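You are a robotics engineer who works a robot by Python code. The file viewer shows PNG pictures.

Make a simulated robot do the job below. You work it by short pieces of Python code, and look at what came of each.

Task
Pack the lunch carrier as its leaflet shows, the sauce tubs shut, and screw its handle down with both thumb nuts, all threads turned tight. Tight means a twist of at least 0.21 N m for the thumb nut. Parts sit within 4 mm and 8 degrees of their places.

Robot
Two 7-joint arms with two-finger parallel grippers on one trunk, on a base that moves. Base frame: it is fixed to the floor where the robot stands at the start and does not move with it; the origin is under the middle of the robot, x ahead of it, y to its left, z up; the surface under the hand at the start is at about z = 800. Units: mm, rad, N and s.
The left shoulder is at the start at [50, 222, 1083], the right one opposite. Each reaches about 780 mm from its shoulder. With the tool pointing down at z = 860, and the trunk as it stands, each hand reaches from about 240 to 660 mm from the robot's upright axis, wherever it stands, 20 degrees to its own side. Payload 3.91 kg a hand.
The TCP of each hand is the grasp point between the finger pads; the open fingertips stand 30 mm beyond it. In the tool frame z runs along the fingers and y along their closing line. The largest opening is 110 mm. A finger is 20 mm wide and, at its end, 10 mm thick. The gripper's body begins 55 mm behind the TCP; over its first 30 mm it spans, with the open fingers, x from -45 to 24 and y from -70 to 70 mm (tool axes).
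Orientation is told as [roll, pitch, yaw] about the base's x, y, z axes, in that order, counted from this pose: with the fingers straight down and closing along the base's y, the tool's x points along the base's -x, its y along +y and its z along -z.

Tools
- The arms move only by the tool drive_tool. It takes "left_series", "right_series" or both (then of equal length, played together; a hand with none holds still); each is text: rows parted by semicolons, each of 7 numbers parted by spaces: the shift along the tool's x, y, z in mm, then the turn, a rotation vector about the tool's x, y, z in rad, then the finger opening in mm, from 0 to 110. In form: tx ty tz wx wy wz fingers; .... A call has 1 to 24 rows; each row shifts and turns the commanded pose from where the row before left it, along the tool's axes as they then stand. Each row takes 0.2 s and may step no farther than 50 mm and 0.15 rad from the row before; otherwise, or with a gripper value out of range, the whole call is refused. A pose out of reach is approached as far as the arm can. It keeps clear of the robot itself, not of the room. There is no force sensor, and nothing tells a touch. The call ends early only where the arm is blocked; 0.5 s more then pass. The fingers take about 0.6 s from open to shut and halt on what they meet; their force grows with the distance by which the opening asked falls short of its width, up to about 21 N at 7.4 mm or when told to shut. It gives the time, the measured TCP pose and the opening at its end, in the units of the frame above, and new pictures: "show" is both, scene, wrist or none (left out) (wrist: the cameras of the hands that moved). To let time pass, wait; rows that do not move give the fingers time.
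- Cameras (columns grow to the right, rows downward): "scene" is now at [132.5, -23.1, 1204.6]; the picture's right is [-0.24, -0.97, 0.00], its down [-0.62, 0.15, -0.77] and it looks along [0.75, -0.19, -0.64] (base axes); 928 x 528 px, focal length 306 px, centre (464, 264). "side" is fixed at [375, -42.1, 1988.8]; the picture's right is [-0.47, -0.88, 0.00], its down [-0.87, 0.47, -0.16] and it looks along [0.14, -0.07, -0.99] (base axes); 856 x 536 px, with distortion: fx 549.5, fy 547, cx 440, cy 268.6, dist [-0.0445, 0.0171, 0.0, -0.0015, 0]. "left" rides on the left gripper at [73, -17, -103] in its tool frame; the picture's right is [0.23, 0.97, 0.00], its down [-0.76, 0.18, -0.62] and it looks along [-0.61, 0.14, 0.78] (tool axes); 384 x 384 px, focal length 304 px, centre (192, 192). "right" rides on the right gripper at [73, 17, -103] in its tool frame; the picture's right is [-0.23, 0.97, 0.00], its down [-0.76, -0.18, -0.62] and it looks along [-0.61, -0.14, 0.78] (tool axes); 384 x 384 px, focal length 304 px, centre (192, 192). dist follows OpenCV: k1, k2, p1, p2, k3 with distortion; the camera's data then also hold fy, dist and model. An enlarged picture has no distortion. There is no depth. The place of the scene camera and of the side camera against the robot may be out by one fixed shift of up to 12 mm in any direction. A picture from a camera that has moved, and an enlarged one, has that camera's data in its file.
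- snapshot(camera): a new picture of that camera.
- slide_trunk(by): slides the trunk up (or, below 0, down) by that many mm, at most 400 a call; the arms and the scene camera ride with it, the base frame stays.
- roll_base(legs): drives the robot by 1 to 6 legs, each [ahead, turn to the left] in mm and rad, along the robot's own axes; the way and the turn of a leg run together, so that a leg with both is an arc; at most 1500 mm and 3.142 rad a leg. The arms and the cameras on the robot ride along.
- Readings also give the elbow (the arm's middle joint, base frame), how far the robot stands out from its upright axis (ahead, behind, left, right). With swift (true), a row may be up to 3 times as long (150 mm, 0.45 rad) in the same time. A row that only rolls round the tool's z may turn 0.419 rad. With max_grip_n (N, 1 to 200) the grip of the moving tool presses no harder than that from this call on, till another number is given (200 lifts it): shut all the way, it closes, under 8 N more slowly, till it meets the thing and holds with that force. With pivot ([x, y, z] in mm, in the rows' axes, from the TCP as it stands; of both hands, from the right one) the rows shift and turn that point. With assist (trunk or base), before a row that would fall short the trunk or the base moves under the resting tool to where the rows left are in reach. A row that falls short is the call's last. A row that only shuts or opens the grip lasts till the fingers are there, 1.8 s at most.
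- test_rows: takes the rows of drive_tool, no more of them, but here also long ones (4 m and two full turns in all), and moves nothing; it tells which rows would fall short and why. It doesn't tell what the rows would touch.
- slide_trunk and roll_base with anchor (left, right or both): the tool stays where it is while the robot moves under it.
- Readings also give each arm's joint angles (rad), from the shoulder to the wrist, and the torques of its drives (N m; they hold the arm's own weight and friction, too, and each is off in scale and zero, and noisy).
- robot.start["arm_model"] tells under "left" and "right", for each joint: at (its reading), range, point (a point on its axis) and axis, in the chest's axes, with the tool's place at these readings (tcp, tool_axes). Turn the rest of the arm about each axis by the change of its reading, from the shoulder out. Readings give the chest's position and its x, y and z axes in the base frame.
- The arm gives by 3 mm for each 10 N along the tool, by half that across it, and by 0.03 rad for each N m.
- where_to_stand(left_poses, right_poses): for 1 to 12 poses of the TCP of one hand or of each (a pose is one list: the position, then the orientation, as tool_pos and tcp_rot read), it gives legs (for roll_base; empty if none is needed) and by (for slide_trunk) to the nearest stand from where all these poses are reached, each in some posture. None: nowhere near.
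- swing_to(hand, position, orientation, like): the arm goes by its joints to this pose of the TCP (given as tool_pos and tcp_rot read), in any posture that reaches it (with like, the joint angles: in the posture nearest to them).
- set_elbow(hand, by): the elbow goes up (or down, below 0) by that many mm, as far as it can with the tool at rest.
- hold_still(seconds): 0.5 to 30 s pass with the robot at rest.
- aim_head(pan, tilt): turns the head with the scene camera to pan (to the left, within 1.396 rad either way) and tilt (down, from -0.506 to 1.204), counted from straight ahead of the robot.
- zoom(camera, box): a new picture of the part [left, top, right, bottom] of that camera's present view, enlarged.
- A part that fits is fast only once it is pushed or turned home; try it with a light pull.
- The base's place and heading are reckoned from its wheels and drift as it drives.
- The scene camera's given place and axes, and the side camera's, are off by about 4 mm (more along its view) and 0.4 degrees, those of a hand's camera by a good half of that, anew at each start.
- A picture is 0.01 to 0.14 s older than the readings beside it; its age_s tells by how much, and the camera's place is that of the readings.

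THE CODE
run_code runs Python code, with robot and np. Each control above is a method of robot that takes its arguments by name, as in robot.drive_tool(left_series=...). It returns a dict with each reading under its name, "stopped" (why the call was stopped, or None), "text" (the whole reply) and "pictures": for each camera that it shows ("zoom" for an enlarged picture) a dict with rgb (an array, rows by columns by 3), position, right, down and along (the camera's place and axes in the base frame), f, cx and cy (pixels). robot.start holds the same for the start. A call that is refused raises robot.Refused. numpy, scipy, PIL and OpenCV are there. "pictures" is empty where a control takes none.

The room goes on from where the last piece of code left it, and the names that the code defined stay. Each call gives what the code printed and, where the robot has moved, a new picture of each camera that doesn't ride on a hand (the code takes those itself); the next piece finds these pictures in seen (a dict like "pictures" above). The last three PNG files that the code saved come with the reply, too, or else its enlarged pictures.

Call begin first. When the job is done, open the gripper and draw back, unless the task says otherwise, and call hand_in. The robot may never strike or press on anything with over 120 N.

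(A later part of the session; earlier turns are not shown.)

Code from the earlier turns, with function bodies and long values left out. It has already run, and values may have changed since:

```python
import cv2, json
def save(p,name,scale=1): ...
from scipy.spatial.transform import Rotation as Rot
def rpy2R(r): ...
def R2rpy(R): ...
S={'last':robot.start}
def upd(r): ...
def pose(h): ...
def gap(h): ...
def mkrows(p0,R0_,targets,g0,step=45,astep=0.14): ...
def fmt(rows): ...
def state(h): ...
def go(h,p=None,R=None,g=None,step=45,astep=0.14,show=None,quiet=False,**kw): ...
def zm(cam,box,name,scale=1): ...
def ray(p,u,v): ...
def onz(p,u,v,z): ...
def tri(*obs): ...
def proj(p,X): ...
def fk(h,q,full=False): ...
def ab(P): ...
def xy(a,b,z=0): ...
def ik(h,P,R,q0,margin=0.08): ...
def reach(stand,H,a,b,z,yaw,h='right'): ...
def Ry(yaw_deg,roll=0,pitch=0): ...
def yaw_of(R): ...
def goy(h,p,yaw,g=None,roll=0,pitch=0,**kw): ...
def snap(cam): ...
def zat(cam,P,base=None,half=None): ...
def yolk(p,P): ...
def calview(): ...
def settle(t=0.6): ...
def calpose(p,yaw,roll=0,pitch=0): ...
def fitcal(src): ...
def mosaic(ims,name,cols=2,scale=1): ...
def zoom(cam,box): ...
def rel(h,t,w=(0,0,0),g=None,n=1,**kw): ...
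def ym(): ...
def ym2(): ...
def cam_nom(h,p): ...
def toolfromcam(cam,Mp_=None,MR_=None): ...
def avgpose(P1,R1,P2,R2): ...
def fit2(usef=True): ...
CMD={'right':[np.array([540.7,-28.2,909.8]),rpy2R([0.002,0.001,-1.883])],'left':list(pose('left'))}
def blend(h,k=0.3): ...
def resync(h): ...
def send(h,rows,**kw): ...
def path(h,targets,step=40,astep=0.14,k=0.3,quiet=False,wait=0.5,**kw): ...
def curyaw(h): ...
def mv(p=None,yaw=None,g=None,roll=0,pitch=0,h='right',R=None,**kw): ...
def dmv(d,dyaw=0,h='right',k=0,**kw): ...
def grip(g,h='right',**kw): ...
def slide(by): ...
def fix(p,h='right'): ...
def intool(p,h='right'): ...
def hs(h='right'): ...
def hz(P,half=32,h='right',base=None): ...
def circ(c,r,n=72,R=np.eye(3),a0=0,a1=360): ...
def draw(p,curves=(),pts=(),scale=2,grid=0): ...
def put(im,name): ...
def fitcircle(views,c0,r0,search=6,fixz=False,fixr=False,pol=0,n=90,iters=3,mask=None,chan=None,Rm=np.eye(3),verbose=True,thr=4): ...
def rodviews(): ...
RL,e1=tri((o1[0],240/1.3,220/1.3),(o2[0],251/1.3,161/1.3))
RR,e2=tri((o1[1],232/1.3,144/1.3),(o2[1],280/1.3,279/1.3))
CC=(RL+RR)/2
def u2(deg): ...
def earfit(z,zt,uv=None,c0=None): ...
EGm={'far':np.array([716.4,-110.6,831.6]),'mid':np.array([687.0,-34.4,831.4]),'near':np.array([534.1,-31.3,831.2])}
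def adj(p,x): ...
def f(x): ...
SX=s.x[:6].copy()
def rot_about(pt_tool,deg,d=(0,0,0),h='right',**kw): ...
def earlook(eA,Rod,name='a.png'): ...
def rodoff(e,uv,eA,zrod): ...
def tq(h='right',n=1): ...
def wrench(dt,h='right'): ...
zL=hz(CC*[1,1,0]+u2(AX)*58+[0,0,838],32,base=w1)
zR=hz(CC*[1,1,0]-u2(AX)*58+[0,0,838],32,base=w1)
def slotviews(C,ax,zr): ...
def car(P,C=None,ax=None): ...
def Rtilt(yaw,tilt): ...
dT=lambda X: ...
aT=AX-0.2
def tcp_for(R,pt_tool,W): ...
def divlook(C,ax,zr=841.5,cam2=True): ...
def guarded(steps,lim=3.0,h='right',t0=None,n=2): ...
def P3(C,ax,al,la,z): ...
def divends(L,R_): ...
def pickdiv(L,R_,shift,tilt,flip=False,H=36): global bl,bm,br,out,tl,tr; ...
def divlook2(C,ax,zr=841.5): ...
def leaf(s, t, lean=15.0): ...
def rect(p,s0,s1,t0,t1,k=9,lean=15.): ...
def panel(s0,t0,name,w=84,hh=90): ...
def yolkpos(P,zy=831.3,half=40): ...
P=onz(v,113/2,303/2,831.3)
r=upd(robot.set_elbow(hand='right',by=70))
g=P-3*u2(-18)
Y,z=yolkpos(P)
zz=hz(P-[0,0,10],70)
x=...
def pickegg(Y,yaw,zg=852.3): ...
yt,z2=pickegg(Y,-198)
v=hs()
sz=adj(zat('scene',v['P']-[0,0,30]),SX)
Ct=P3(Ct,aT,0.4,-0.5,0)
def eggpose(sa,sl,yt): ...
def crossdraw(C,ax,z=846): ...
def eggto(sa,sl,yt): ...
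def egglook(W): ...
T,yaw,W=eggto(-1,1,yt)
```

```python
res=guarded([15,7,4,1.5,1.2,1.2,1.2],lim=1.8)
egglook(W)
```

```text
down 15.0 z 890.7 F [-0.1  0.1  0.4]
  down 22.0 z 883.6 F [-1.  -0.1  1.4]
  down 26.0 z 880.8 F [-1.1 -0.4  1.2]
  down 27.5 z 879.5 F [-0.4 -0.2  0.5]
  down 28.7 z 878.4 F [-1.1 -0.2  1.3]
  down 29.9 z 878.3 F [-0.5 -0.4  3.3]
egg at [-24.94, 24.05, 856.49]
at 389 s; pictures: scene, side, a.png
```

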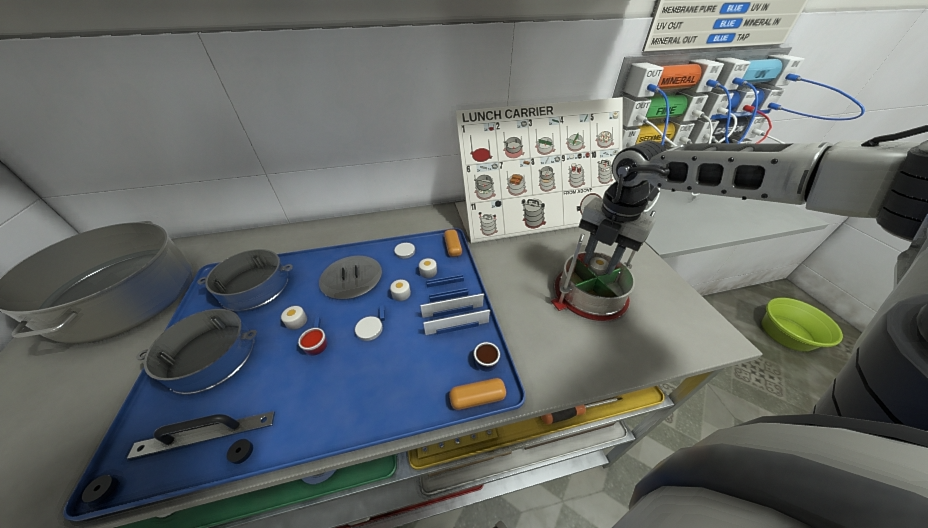

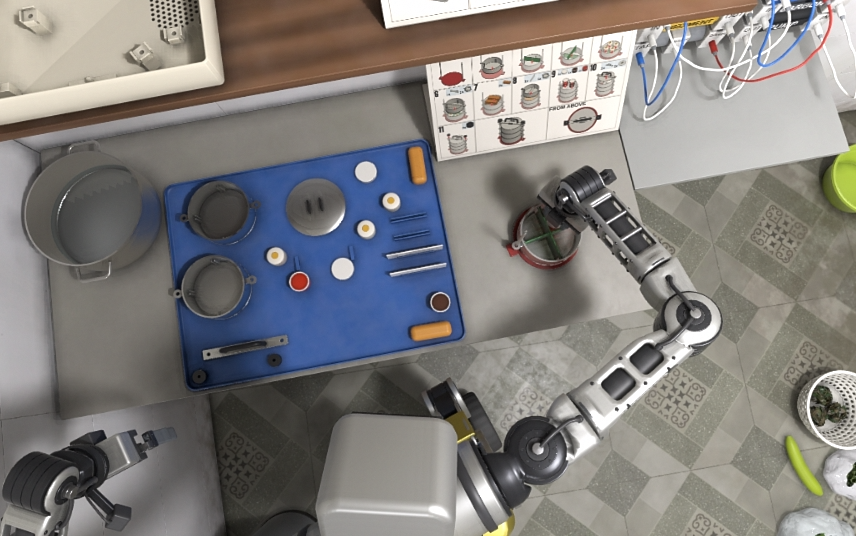

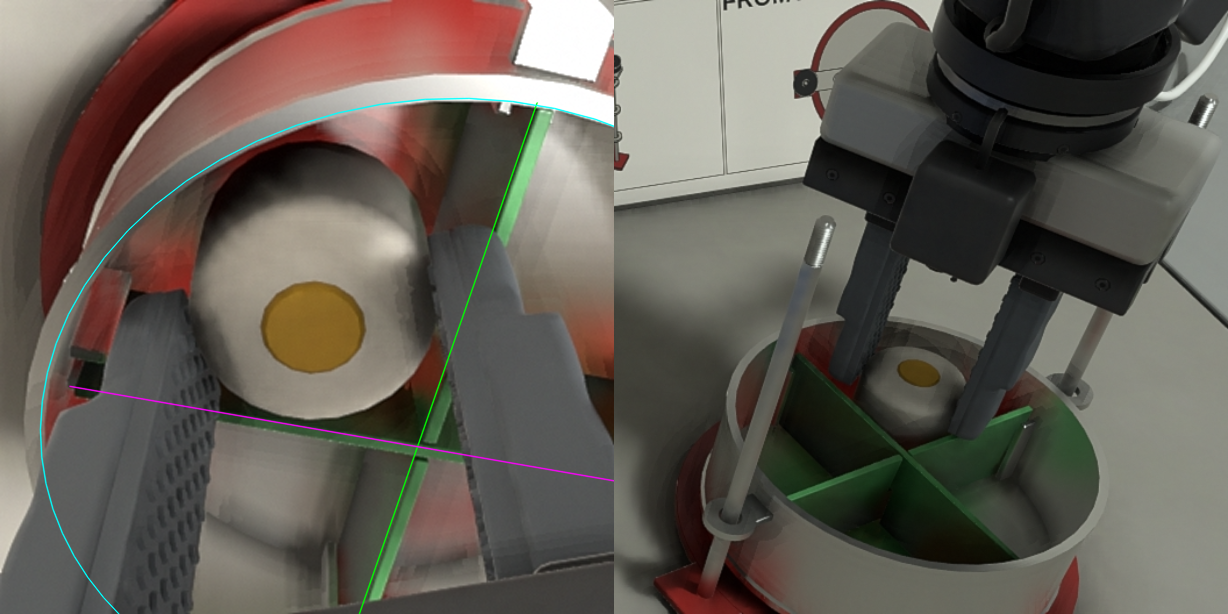

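```python
slide(1.5); grip(41.5)
Wp=W+[0,0,839.3]
Y,z=yolkpos(Wp,839.3); print('egg now',car(Y,Ct,aT).tolist())
egglook(W)
```

```text
gap 41.2
egg now [-25.45, 23.97, 839.3]
egg at [-24.96, 23.97, 856.61]
at 391 s; pictures: scene, side, a.png
```

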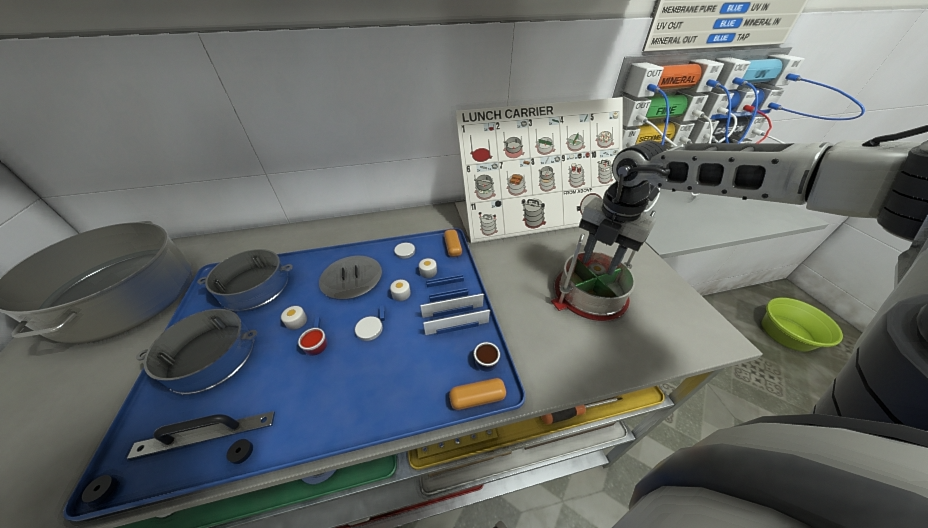

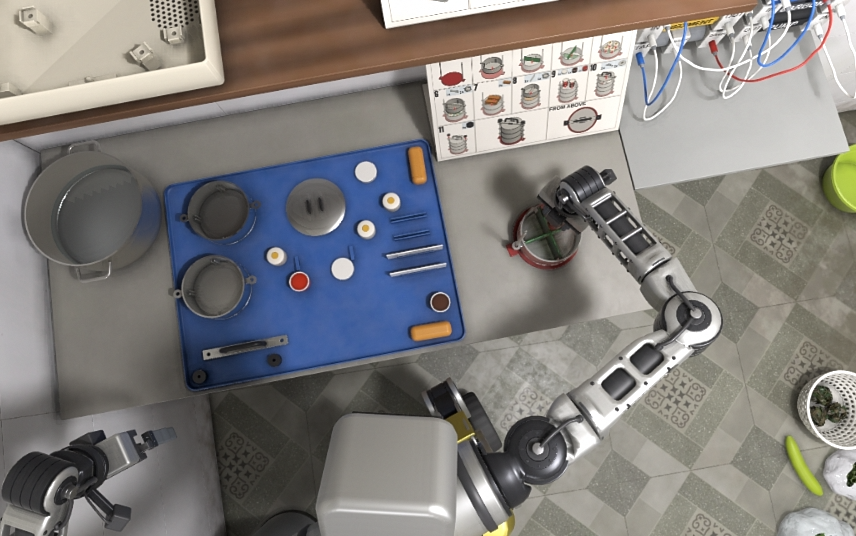

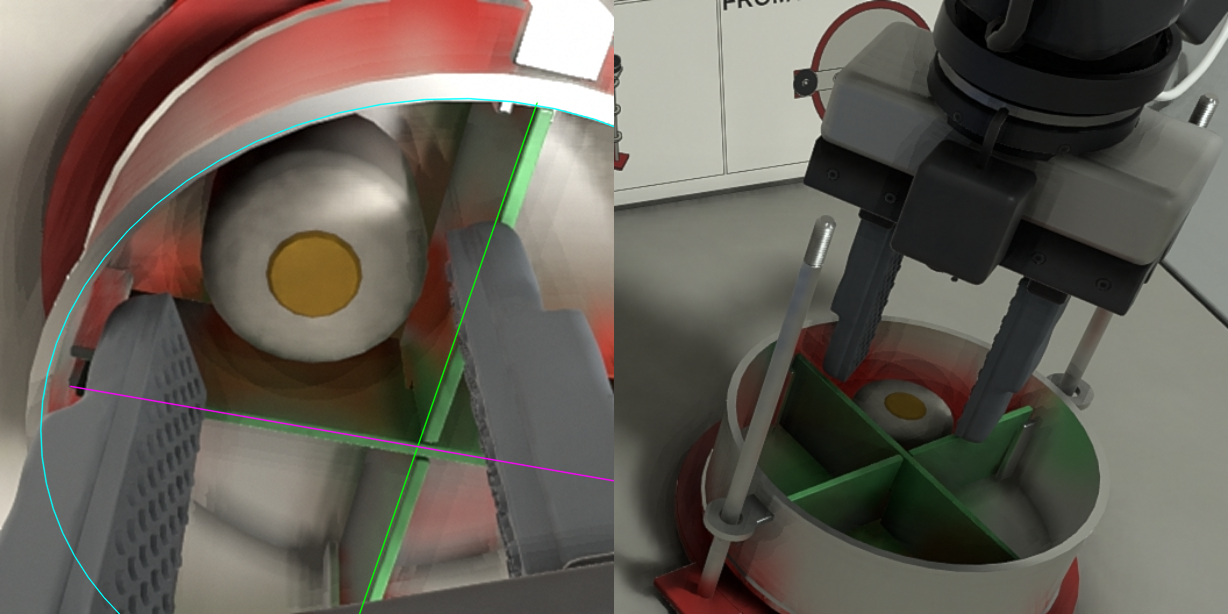

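```python
def rise(z=1045,tr=28):
    slide(tr); p=CMD['right'][0]; mv([p[0],p[1],z],R=CMD['right'][1],step=25,quiet=True)
def fetchegg(P,yaw=-198):
    g=P-3*u2(yaw+180)
    mv([g[0]-15,g[1]-15,1030],yaw,g=52,quiet=True); print('elbow',S['last']['right_elbow'])
    mv([g[0],g[1],930],yaw,step=30,quiet=True); mv([g[0],g[1],885],yaw,step=20,quiet=True); print('elbow',S['last']['right_elbow'])
    Y,z=yolkpos(P); print('yolk',Y,P)
    assert np.linalg.norm(Y-P)<6
    return pickegg(Y,yaw,zg=853.3)
rise()
yt,z2=fetchegg(EGm['mid'])
T,yaw,W=eggto(1,1,yt); egglook(W)
```

```text
elbow [452.2, -237.3, 1200.5]
elbow [459.0, -203.2, 1131.4]
yolk [687.1 -34.7 831.3] [687.  -34.4 831.4]
corr [ 0.2 -1.5  0. ]
right pos [683.1, -33.7, 854.2] rot [-0.001, -0.001, 2.83] gap 52.1 t=402.4
gap 44.1
gap 36.1
yolk in tool [ 4.2  0.3 22.9] tcp [683.4 -33.4 854.2]
right pos [683.5, -35.4, 891.0] rot [-0.001, -0.001, 2.83] gap 36.1 t=406.7
after lift [ 4.  -0.1 22.9] 36.1
right pos [515.3, -358.3, 904.0] rot [0.003, -0.001, -2.128] gap 36.1 t=416.2
egg at [24.32, 25.16, 881.82]
at 416 s; pictures: scene, side, a.png
```

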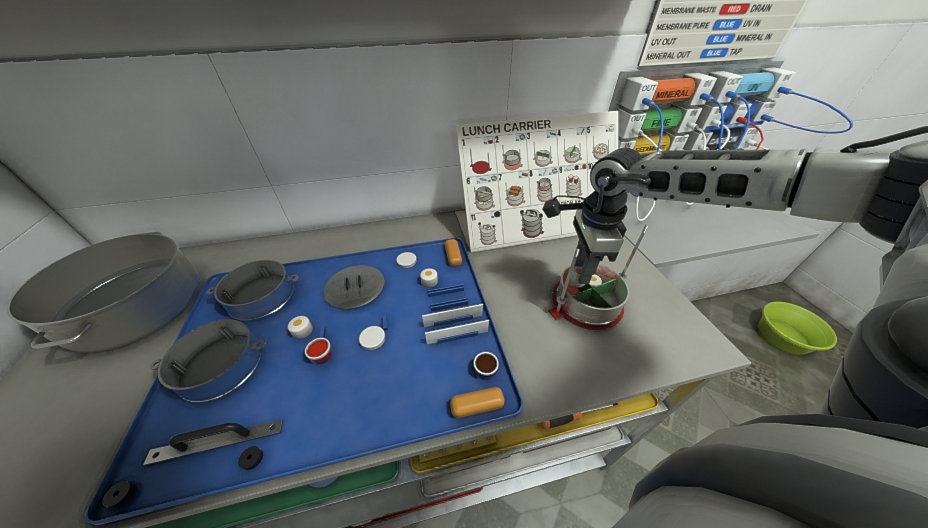

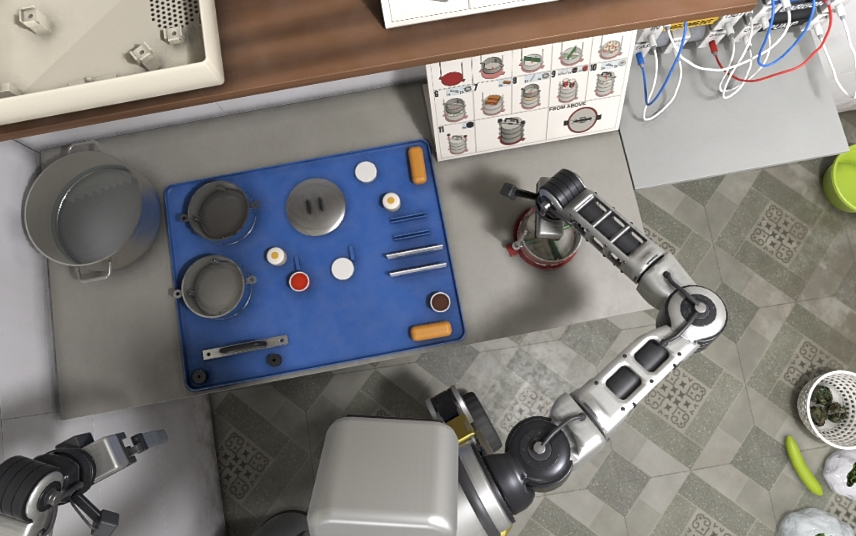

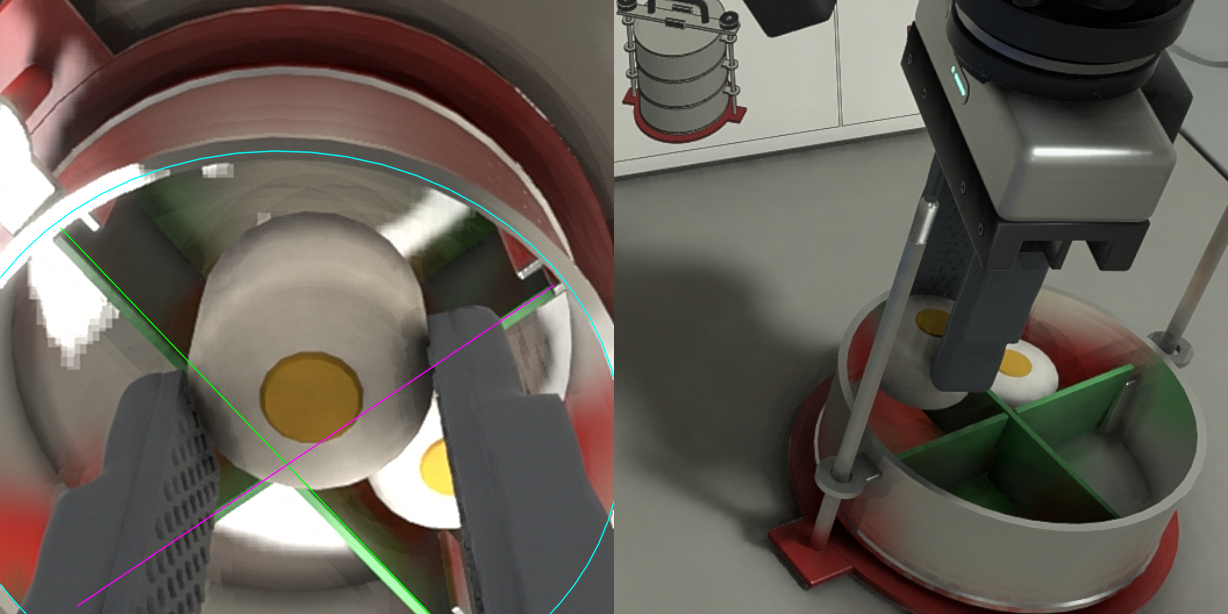

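```python
def dropegg(W):
    zc=CMD['right'][0][2]*0.5+pose('right')[0][2]*0.5
    res=guarded([zc-889,6,2.5,1.3,1.2,1.2,1.2],lim=2.3)
    assert res[1] and pose('right')[0][2]<882
    slide(1.4); grip(41.5)
    Y,z=yolkpos(W+[0,0,839.3],839.3); print('egg now',car(Y,Ct,aT).tolist()); return z
z=dropegg(W); put(draw(z),'b.png')
rise()
yt,z2=fetchegg(EGm['far'])
T,yaw,W=eggto(-1,-1,yt); egglook(W)
```

```text
down 15.4 z 887.7 F [-0.7  0.   0.9]
  down 21.4 z 882.1 F [ 0.  -0.1 -0. ]
  down 23.9 z 880.7 F [-0.8 -0.2  1.1]
  down 25.2 z 879.1 F [-0.6 -0.3  0.5]
  down 26.4 z 878.4 F [-0.6 -0.2  1.1]
  down 27.6 z 878.3 F [-1.1 -0.4  4.1]
gap 45.6
egg now [24.91, 24.75, 839.3]
elbow [442.1, -260.4, 1185.1]
elbow [448.9, -219.7, 1121.6]
yolk [ 717.7 -111.2  831.3] [ 716.4 -110.6  831.6]
corr [ 0.6 -1.6  0. ]
right pos [713.8, -108.5, 852.3] rot [-0.002, 0.0, 2.827] gap 51.8 t=441.6
gap 43.6
gap 36.2
yolk in tool [ 3.2  0.5 21.1] tcp [ 714.2 -108.6  852.4]
right pos [715.0, -110.5, 891.8] rot [0.001, 0.002, 2.825] gap 36.2 t=445.7
after lift [ 3.3  0.3 21.1] 36.2
right pos [463.7, -394.5, 904.0] rot [0.001, -0.002, 1.01] gap 36.2 t=455.8
egg at [-23.7, -25.2, 883.01]
at 456 s; pictures: scene, side, b.png, a.png
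```

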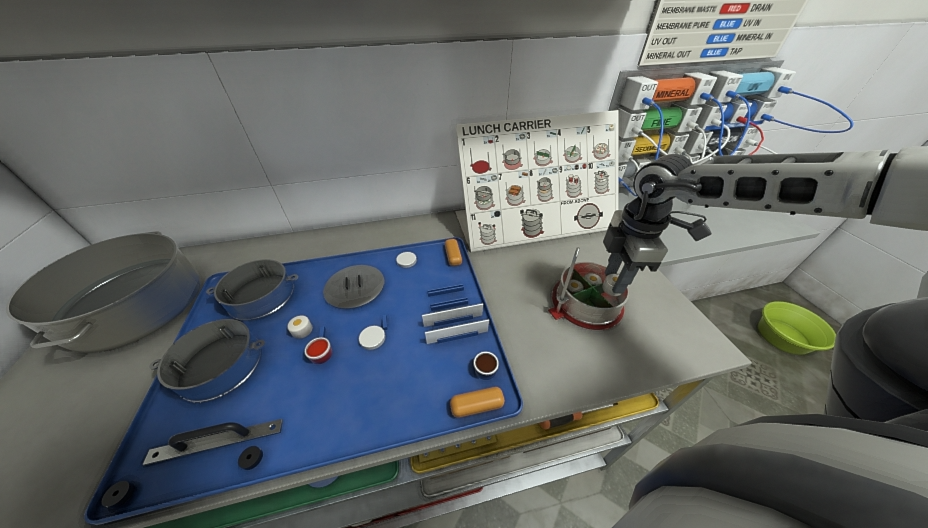

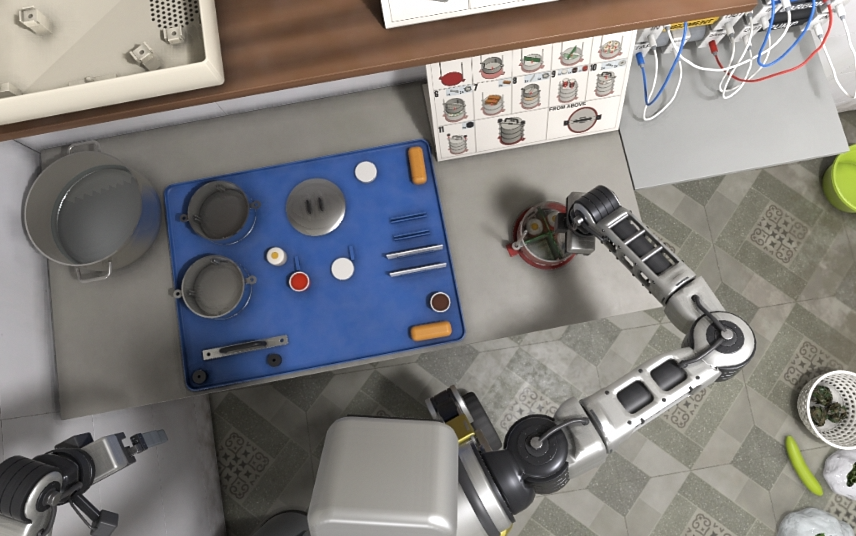

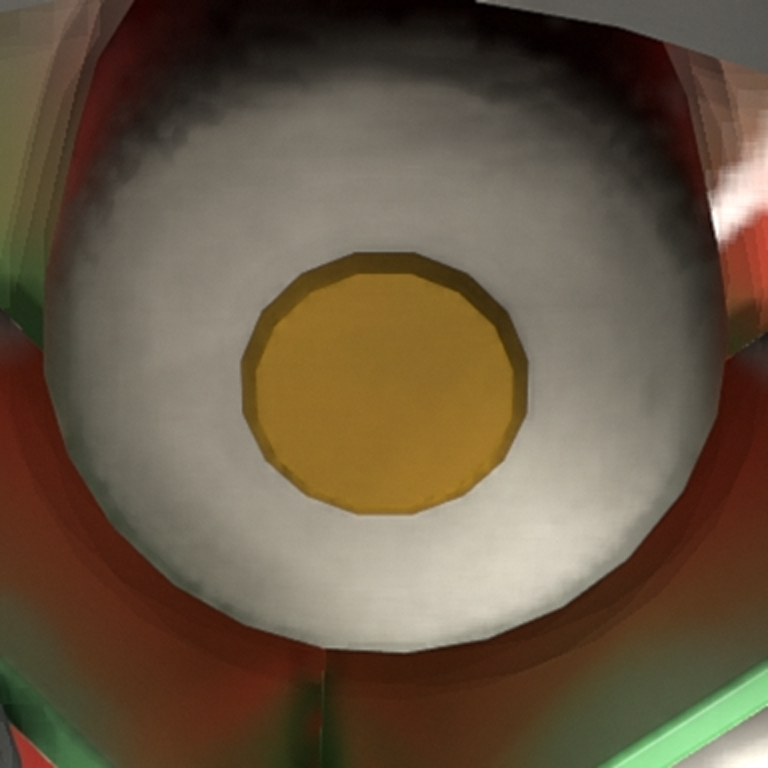

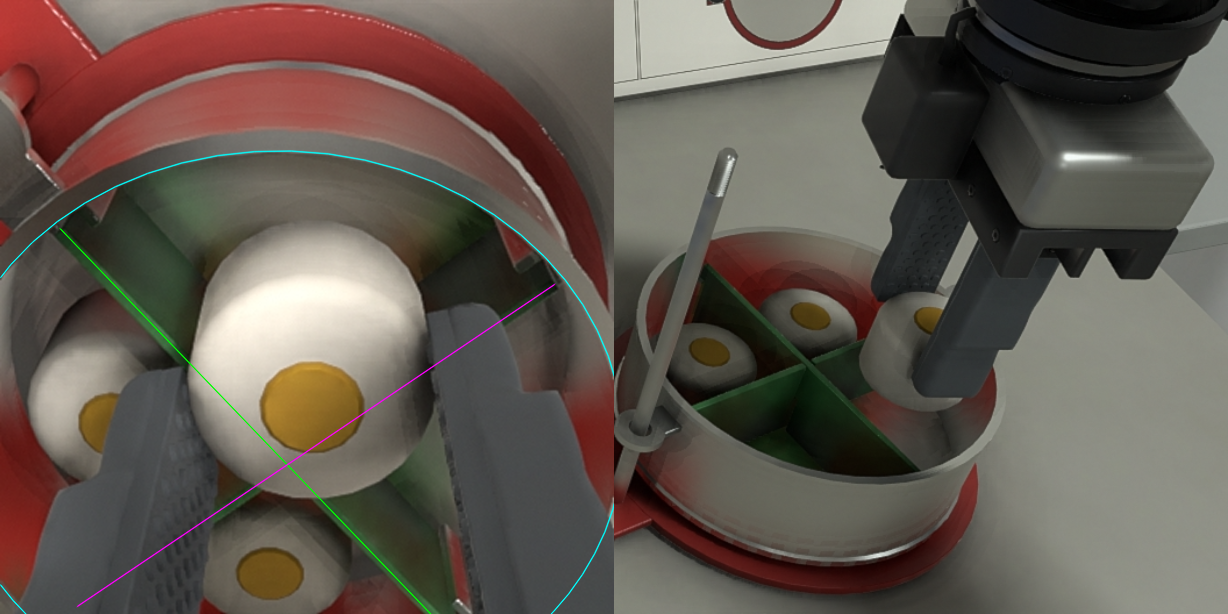

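```python
z=dropegg(W)
rise()
def basepose():
    x,y,t=S['last']['robot x, y, heading']; return np.array([x,y,0.]),t
def drive(legs):
    p0,t0=basepose(); r=upd(robot.roll_base(legs=legs)); 
    if r['stopped']: print('!!',r['stopped'])
    settle(0.6); p1,t1=basepose(); Rz=Rot.from_euler('z',t1-t0).as_matrix()
    for h in CMD:
        CMD[h]=[p1+Rz@(CMD[h][0]-p0),Rz@CMD[h][1]]; blend(h,0.4)
    print('base',p1,np.degrees(t1).round(2),state('right'),S['last']['right_elbow']); return r
def turnto(deg): return drive([[0,float(np.radians(deg)-basepose()[1])]])
def curyaw(h):
    y=yaw_of(CMD[h][1]); hd=np.degrees(basepose()[1])
    if h=='right':
        # unwrap by the wrist joint: q7 is about -2.9 at yaw = heading-10
        q7=S['last']['right_joint angles'][6]; est=hd+40-np.degrees(q7+2.9)
        y+=360*np.round((est-y)/360)
    return y
mv([520,-250,1060],-198)
print(curyaw('right'))
turnto(24)
r=upd(robot.aim_head(pan=-0.5,tilt=0.8))
print(curyaw('right'))
```

```text
down 15.4 z 888.9 F [-0.2 -0.2  0.4]
  down 21.4 z 882.7 F [-0.6 -0.5  0.7]
  down 23.9 z 880.5 F [-0.3 -0.1  0.2]
  down 25.2 z 878.9 F [-0.3  0.  -0. ]
  down 26.4 z 880.0 F [-0.4 -0.2  0.3]
  down 27.6 z 877.4 F [ 0.6 -0.7  1.8]
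  down 28.8 z 877.2 F [ 0.5 -0.4  4.7]
gap 40.9
egg now [-23.54, -23.46, 839.3]
right pos [519.4, -248.6, 1060.7] rot [0.006, 0.004, 2.828] gap 41.4 t=478.6
-197.9932965499177
base [133.5 113.    0. ] 23.26 right pos [632.4, -69.4, 1061.6] rot [0.006, 0.004, -3.051] gap 41.4 t=480.9 [464.0, -291.6, 1189.5]
-175.04196725737387
at 482 s; pictures: scene, side, 999_zoom.png
```

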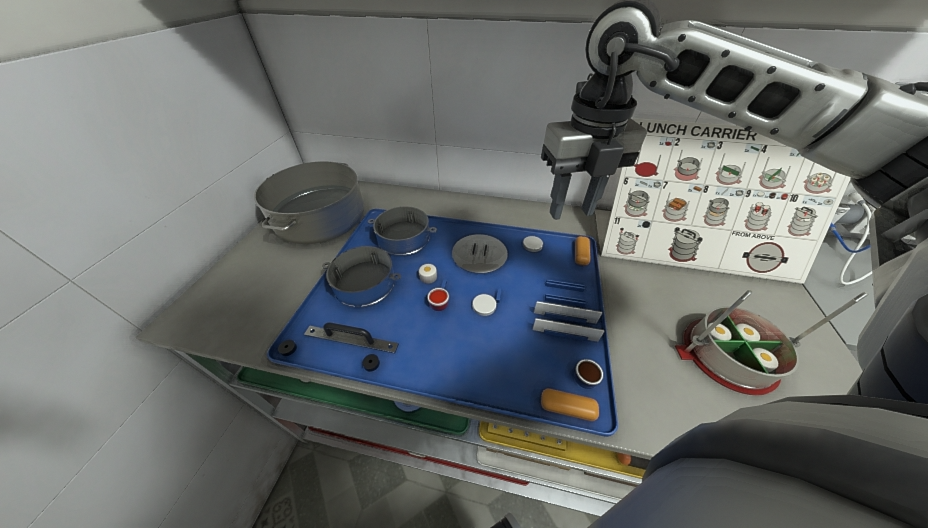

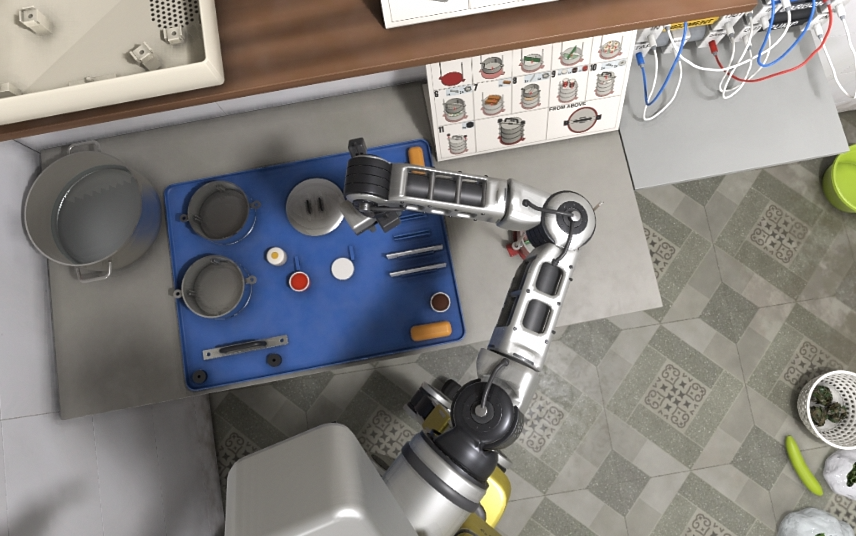

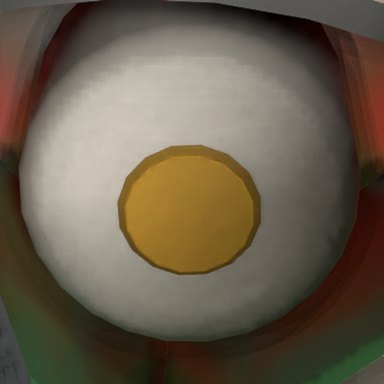

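```python
sb=adj(snap('scene'),SX); P=np.array([728,163,831.3]); z=adj(zat('scene',P),SX); c=yolk(z,P); P=onz(z,*c,831.3); print(P)
g=P-3*u2(-18)
mv([g[0]-15,g[1]-15,1000],-198,g=52,quiet=True); print('elbow',S['last']['right_elbow'])
mv([g[0],g[1],930],-198,step=30,quiet=True); mv([g[0],g[1],885],-198,step=20,quiet=True); print('elbow',S['last']['right_elbow'])
Y,z=yolkpos(P); print('yolk',Y,P); assert np.linalg.norm(Y-P)<8
yt,z2=pickegg(Y,-198,zg=853.3)
mv([700,120,1000],-198,step=30); mv([630,-60,1060],-175,step=30)
turnto(0.4); r=upd(robot.aim_head(pan=-0.55,tilt=0.75))
mv([490,-360,1070],-190,step=30)
v=hs(); zL=hz(RL,32,base=v); zR=hz(RR,32,base=v)
mosaic([draw(z_,pts=[RL,RR],scale=1.3) for z_ in (v,zL,zR)],'a.png',3)
```

```text
[725.4 168.2 831.3]
elbow [562.0, -86.9, 1149.2]
elbow [550.5, -62.1, 1104.6]
yolk [725.2 168.8 831.3] [725.4 168.2 831.3]
corr [ 0.6 -2.5  0. ]
right pos [722.6, 167.1, 853.3] rot [0.004, 0.003, 2.827] gap 52.0 t=488.8
gap 44.1
gap 35.8
yolk in tool [ 1.5  0.3 21.8] tcp [723.1 168.4 853.1]
right pos [723.6, 167.8, 892.1] rot [0.004, 0.003, 2.827] gap 35.8 t=493.3
Traceback (most recent call last):
  File "code68", line 7, in <module>
    yt,z2=pickegg(Y,-198,zg=853.3)
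          ~~~~~~~^^^^^^^^^^^^^^^^^
  File "code61", line 10, in pickegg
    z2=intool(hz(CMD['right'][0]+CMD['right'][1]@yt,40)); c=yolk(z2,yt); yt2=onz(z2,c[0],c[1],yt[2]); print('after lift',yt2,gap('right'))
                                                                                    ~^^^
TypeError: 'NoneType' object is not subscriptable
at 493 s; pictures: scene, side, 1020_zoom.png, 1030_zoom.png, 1034_zoom.png
```

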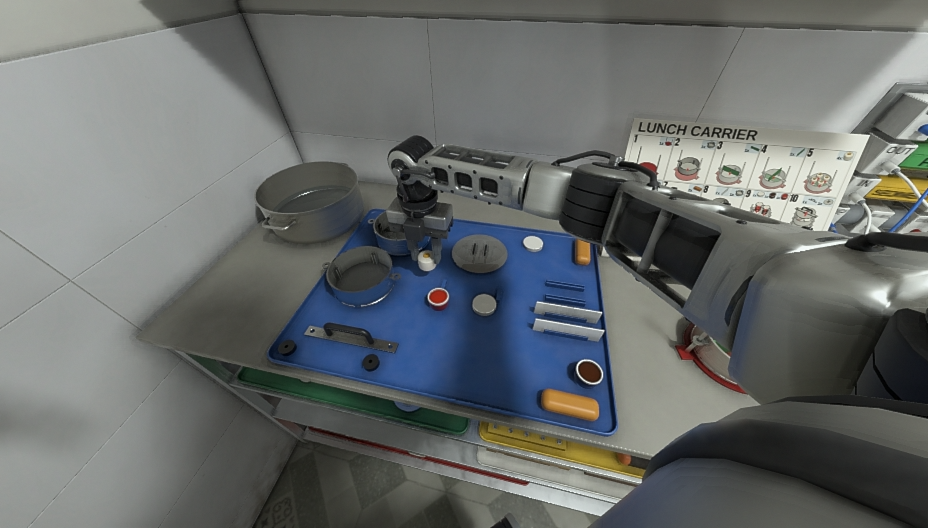

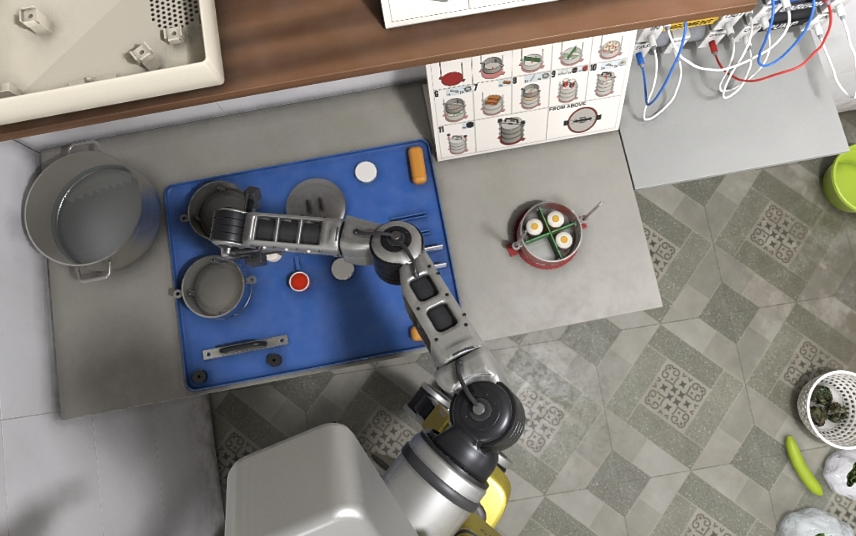

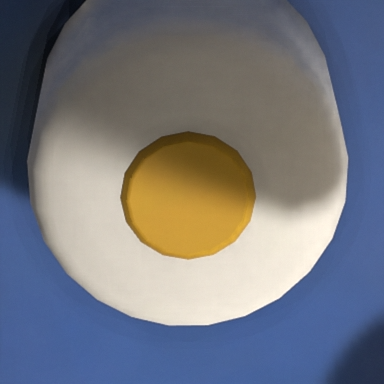

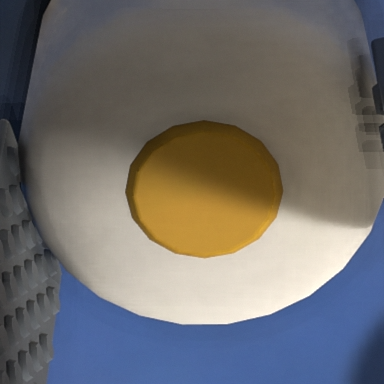

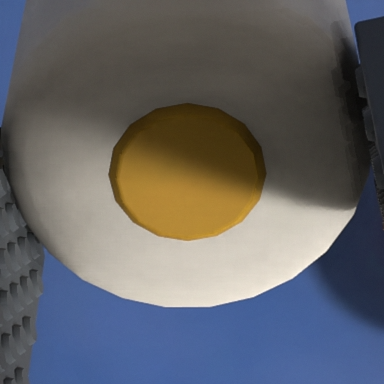

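```python
z2=intool(hz(CMD['right'][0]+CMD['right'][1]@np.array([1.5,0.3,21.8]),40)); yt=onz(z2,187,172,21.8); print(yt)
mv([700,120,1000],-198,step=30); mv([630,-60,1060],-175,step=30)
turnto(0.4); r=upd(robot.aim_head(pan=-0.55,tilt=0.75))
mv([490,-370,1100],-187,step=30)
v=hs(); zL=hz(RL,32,base=v); zR=hz(RR,32,base=v)
mosaic([draw(z_,pts=[RL,RR],scale=1.3) for z_ in (v,zL,zR)],'a.png',3)
```

```text
[ 1.8  0.2 21.8]
right pos [699.3, 122.4, 999.8] rot [0.004, 0.003, 2.827] gap 35.8 t=495.3
right pos [632.2, -58.7, 1059.5] rot [-0.001, 0.002, -3.058] gap 35.8 t=497.6
base [135.9 119.4   0. ] 0.46 right pos [523.7, -235.7, 1059.5] rot [-0.002, 0.004, 2.828] gap 35.8 t=500.1 [282.4, -384.2, 1181.8]
right pos [487.5, -370.9, 1100.6] rot [0.0, 0.0, 3.013] gap 35.8 t=503.1
at 503 s; pictures: scene, side, a.png
```

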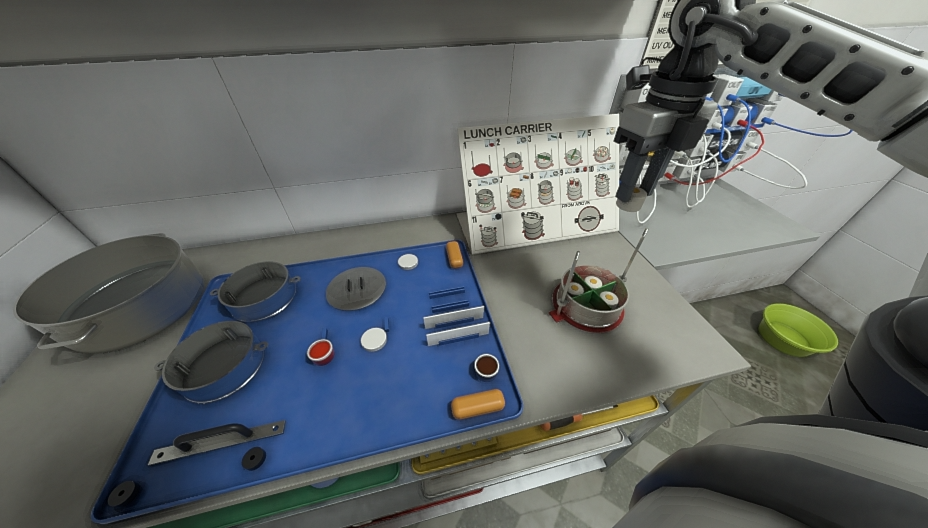

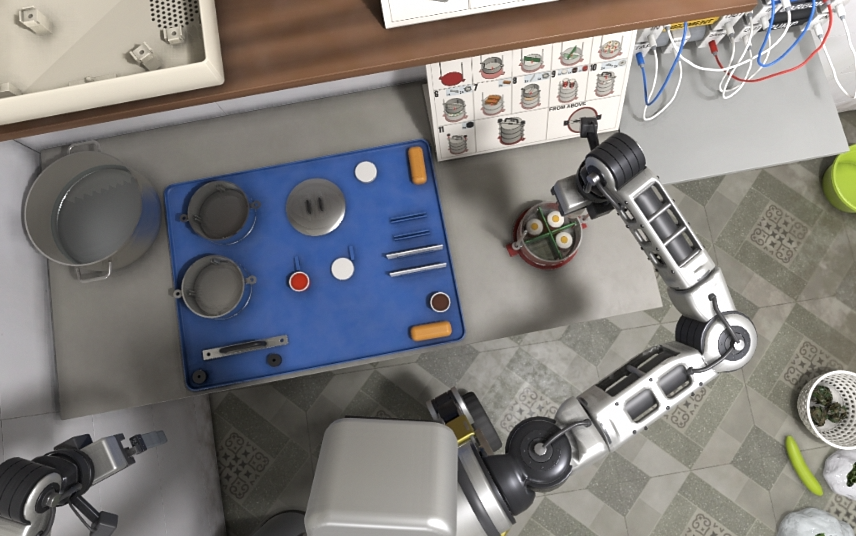

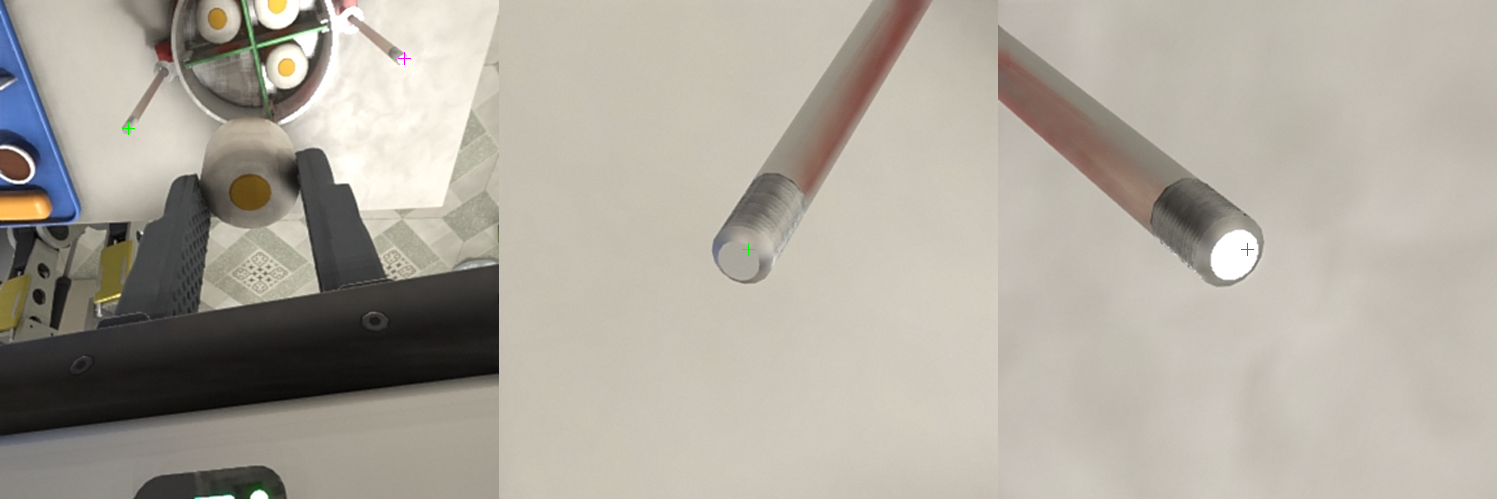

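```python
nL=onz(zL,(739-499)/1.3,261/1.3,978.2); nR=onz(zR,(1234-998)/1.3,254/1.3,978.2); print(nL-RL,nR-RR,np.degrees(np.arctan2(*(nL-nR)[1::-1])))
dsh=((nL-RL)+(nR-RR))/2*0.7; RL=RL+dsh; RR=RR+dsh; CC=CC+dsh; Ct=Ct+dsh
def yolk(p,P):
    hsv=cv2.cvtColor(p['rgb'].astype(np.uint8),cv2.COLOR_RGB2HSV)
    m=((hsv[...,0]>10)&(hsv[...,0]<32)&(hsv[...,1]>105)&(hsv[...,2]>30)).astype(np.uint8)
    m=cv2.morphologyEx(m,cv2.MORPH_OPEN,np.ones((3,3),np.uint8))
    n,lab,st,cen=cv2.connectedComponentsWithStats(m)
    uv=proj(p,P)[0]; best=None
    d=np.linalg.norm(np.array(P)-p['position']); rexp=7*p['f']/d
    for i in range(1,n):
        a=st[i,4]
        if a<0.3*np.pi*rexp**2 or a>2*np.pi*rexp**2: continue
        cs,_=cv2.findContours((lab==i).astype(np.uint8),cv2.RETR_EXTERNAL,cv2.CHAIN_APPROX_NONE)
        e=cv2.fitEllipse(cs[0]); fill=a/(np.pi*(e[1][0]+1)*(e[1][1]+1)/4)
        if abs(fill-1)>0.06: continue
        dd=np.linalg.norm(cen[i]-uv)
        if dd<3.5*rexp and (best is None or dd<best[0]): best=(dd,cen[i]+0.5)
    return None if best is None else best[1]
T,yaw,W=eggto(1,-1,yt); egglook(W)
```

```text
[-0.7  1.5  0. ] [ 0.1  1.2 -0. ] 83.6418089466739
right pos [468.1, -352.4, 904.1] rot [0.004, -0.005, -1.255] gap 35.8 t=512.4
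egg at [22.16, -24.61, 881.88]
at 512 s; pictures: scene, side, a.png
```

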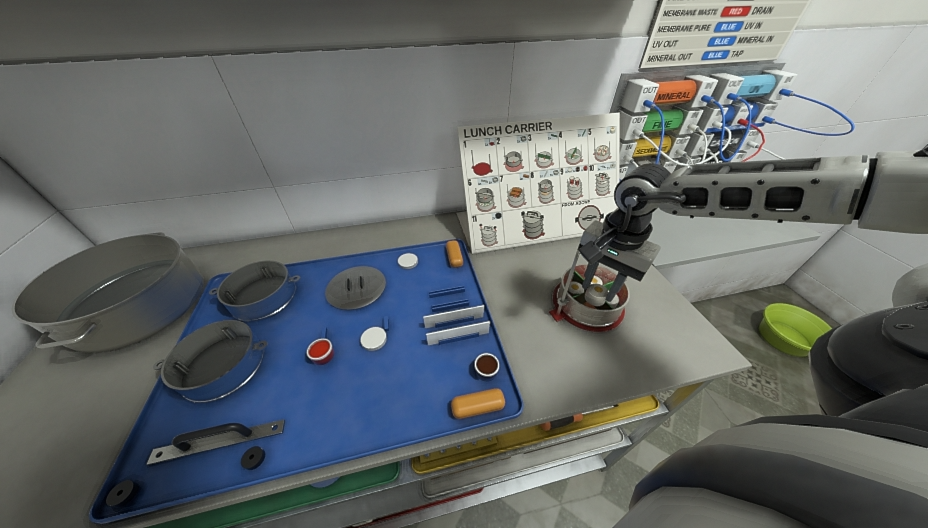

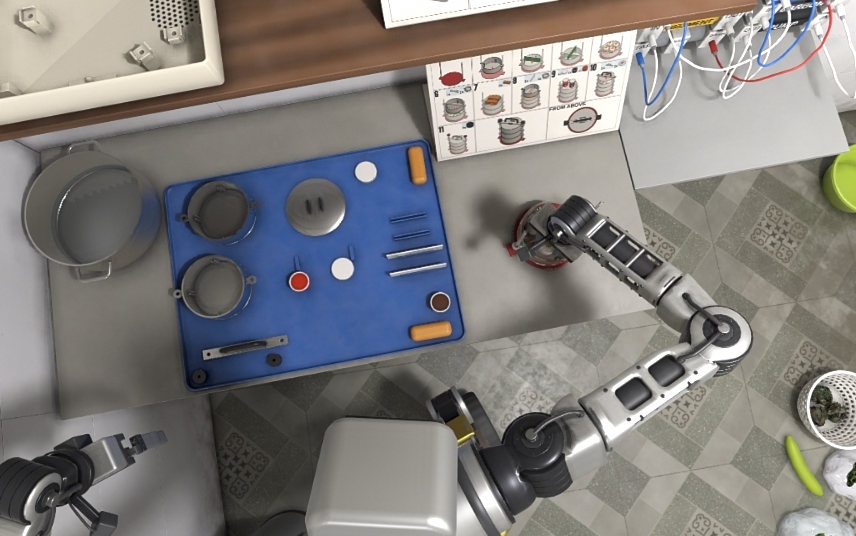

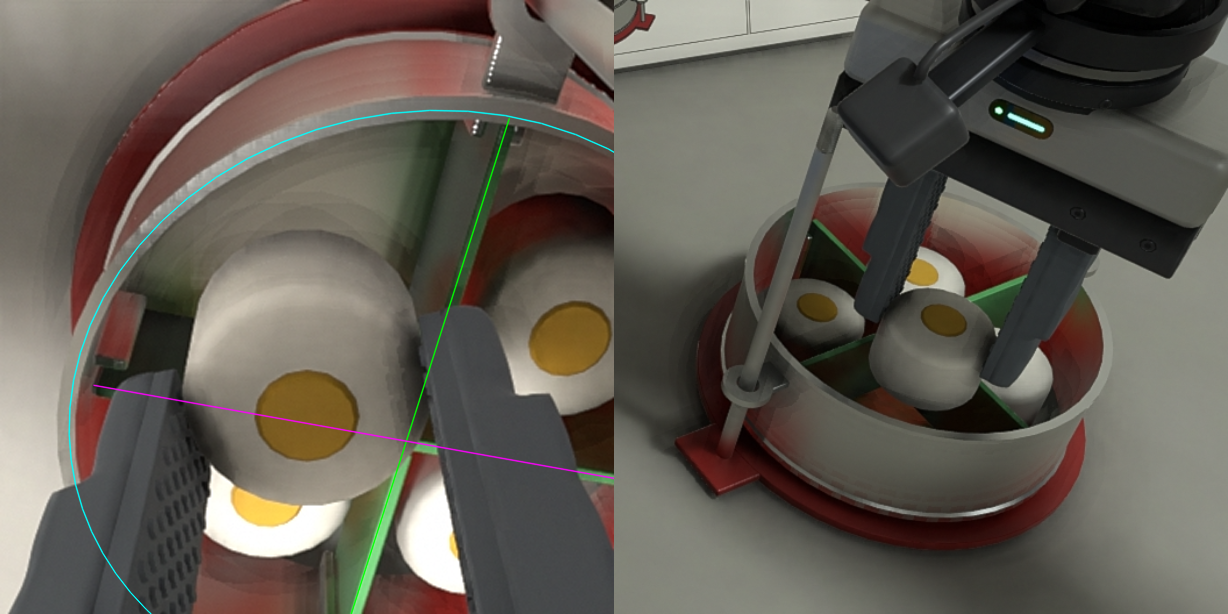

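```python
dmv(u2(aT)*0.9)
z=dropegg(W); rise()
grip(80); mv([520,-385,1050],aT-270)
def topview(zc=846):
    w=hs(); return hz(Ct*[1,1,0]+[0,0,zc],84,base=w)
z5=topview(); xr=fitcircle([z5],[Ct[0],Ct[1],856.5],66.2,search=7,fixz=True,fixr=True)
EP=[]
for sa,sl in ((1,1),(1,-1),(-1,1),(-1,-1)):
    W=P3(Ct,aT,25*sa,25*sl,839.3); Y,z=yolkpos(W,839.3,32); EP.append(Y); print(car(Y,xr[:3],aT).tolist())
put(draw(z5,[circ(xr[:3],66.2)]+[circ(P3(xr[:3],aT,25*sa,25*sl,839.3),7.3) for sa in (1,-1) for sl in (1,-1)]),'a.png')
```

```text
right pos [469.1, -348.8, 904.2] rot [0.003, -0.006, -1.255] gap 35.8 t=513.3
  down 15.5 z 888.7 F [-0.2 -0.  -0.1]
  down 21.5 z 883.5 F [-0.3 -0.2 -0. ]
  down 24.0 z 880.2 F [ 0.9 -0.1 -1.5]
  down 25.3 z 879.5 F [-0.1 -0.3 -0.5]
  down 26.5 z 878.4 F [-0.1  0.1 -0.1]
  down 27.7 z 878.2 F [-0.1  0.   2.6]
gap 41.0
egg now [24.0, -24.01, 839.3]
gap 80.0
right pos [520.7, -385.7, 1051.3] rot [-0.002, 0.001, 3.022] gap 80.0 t=535.8
circle [491.44, -375.48, 856.5, 66.2] n [87] med res 0.48
[24.36, 25.73, 839.3]
[24.24, -24.84, 839.3]
[-24.61, 25.01, 839.3]
[-23.3, -23.59, 839.3]
at 536 s; pictures: scene, side, a.png
```

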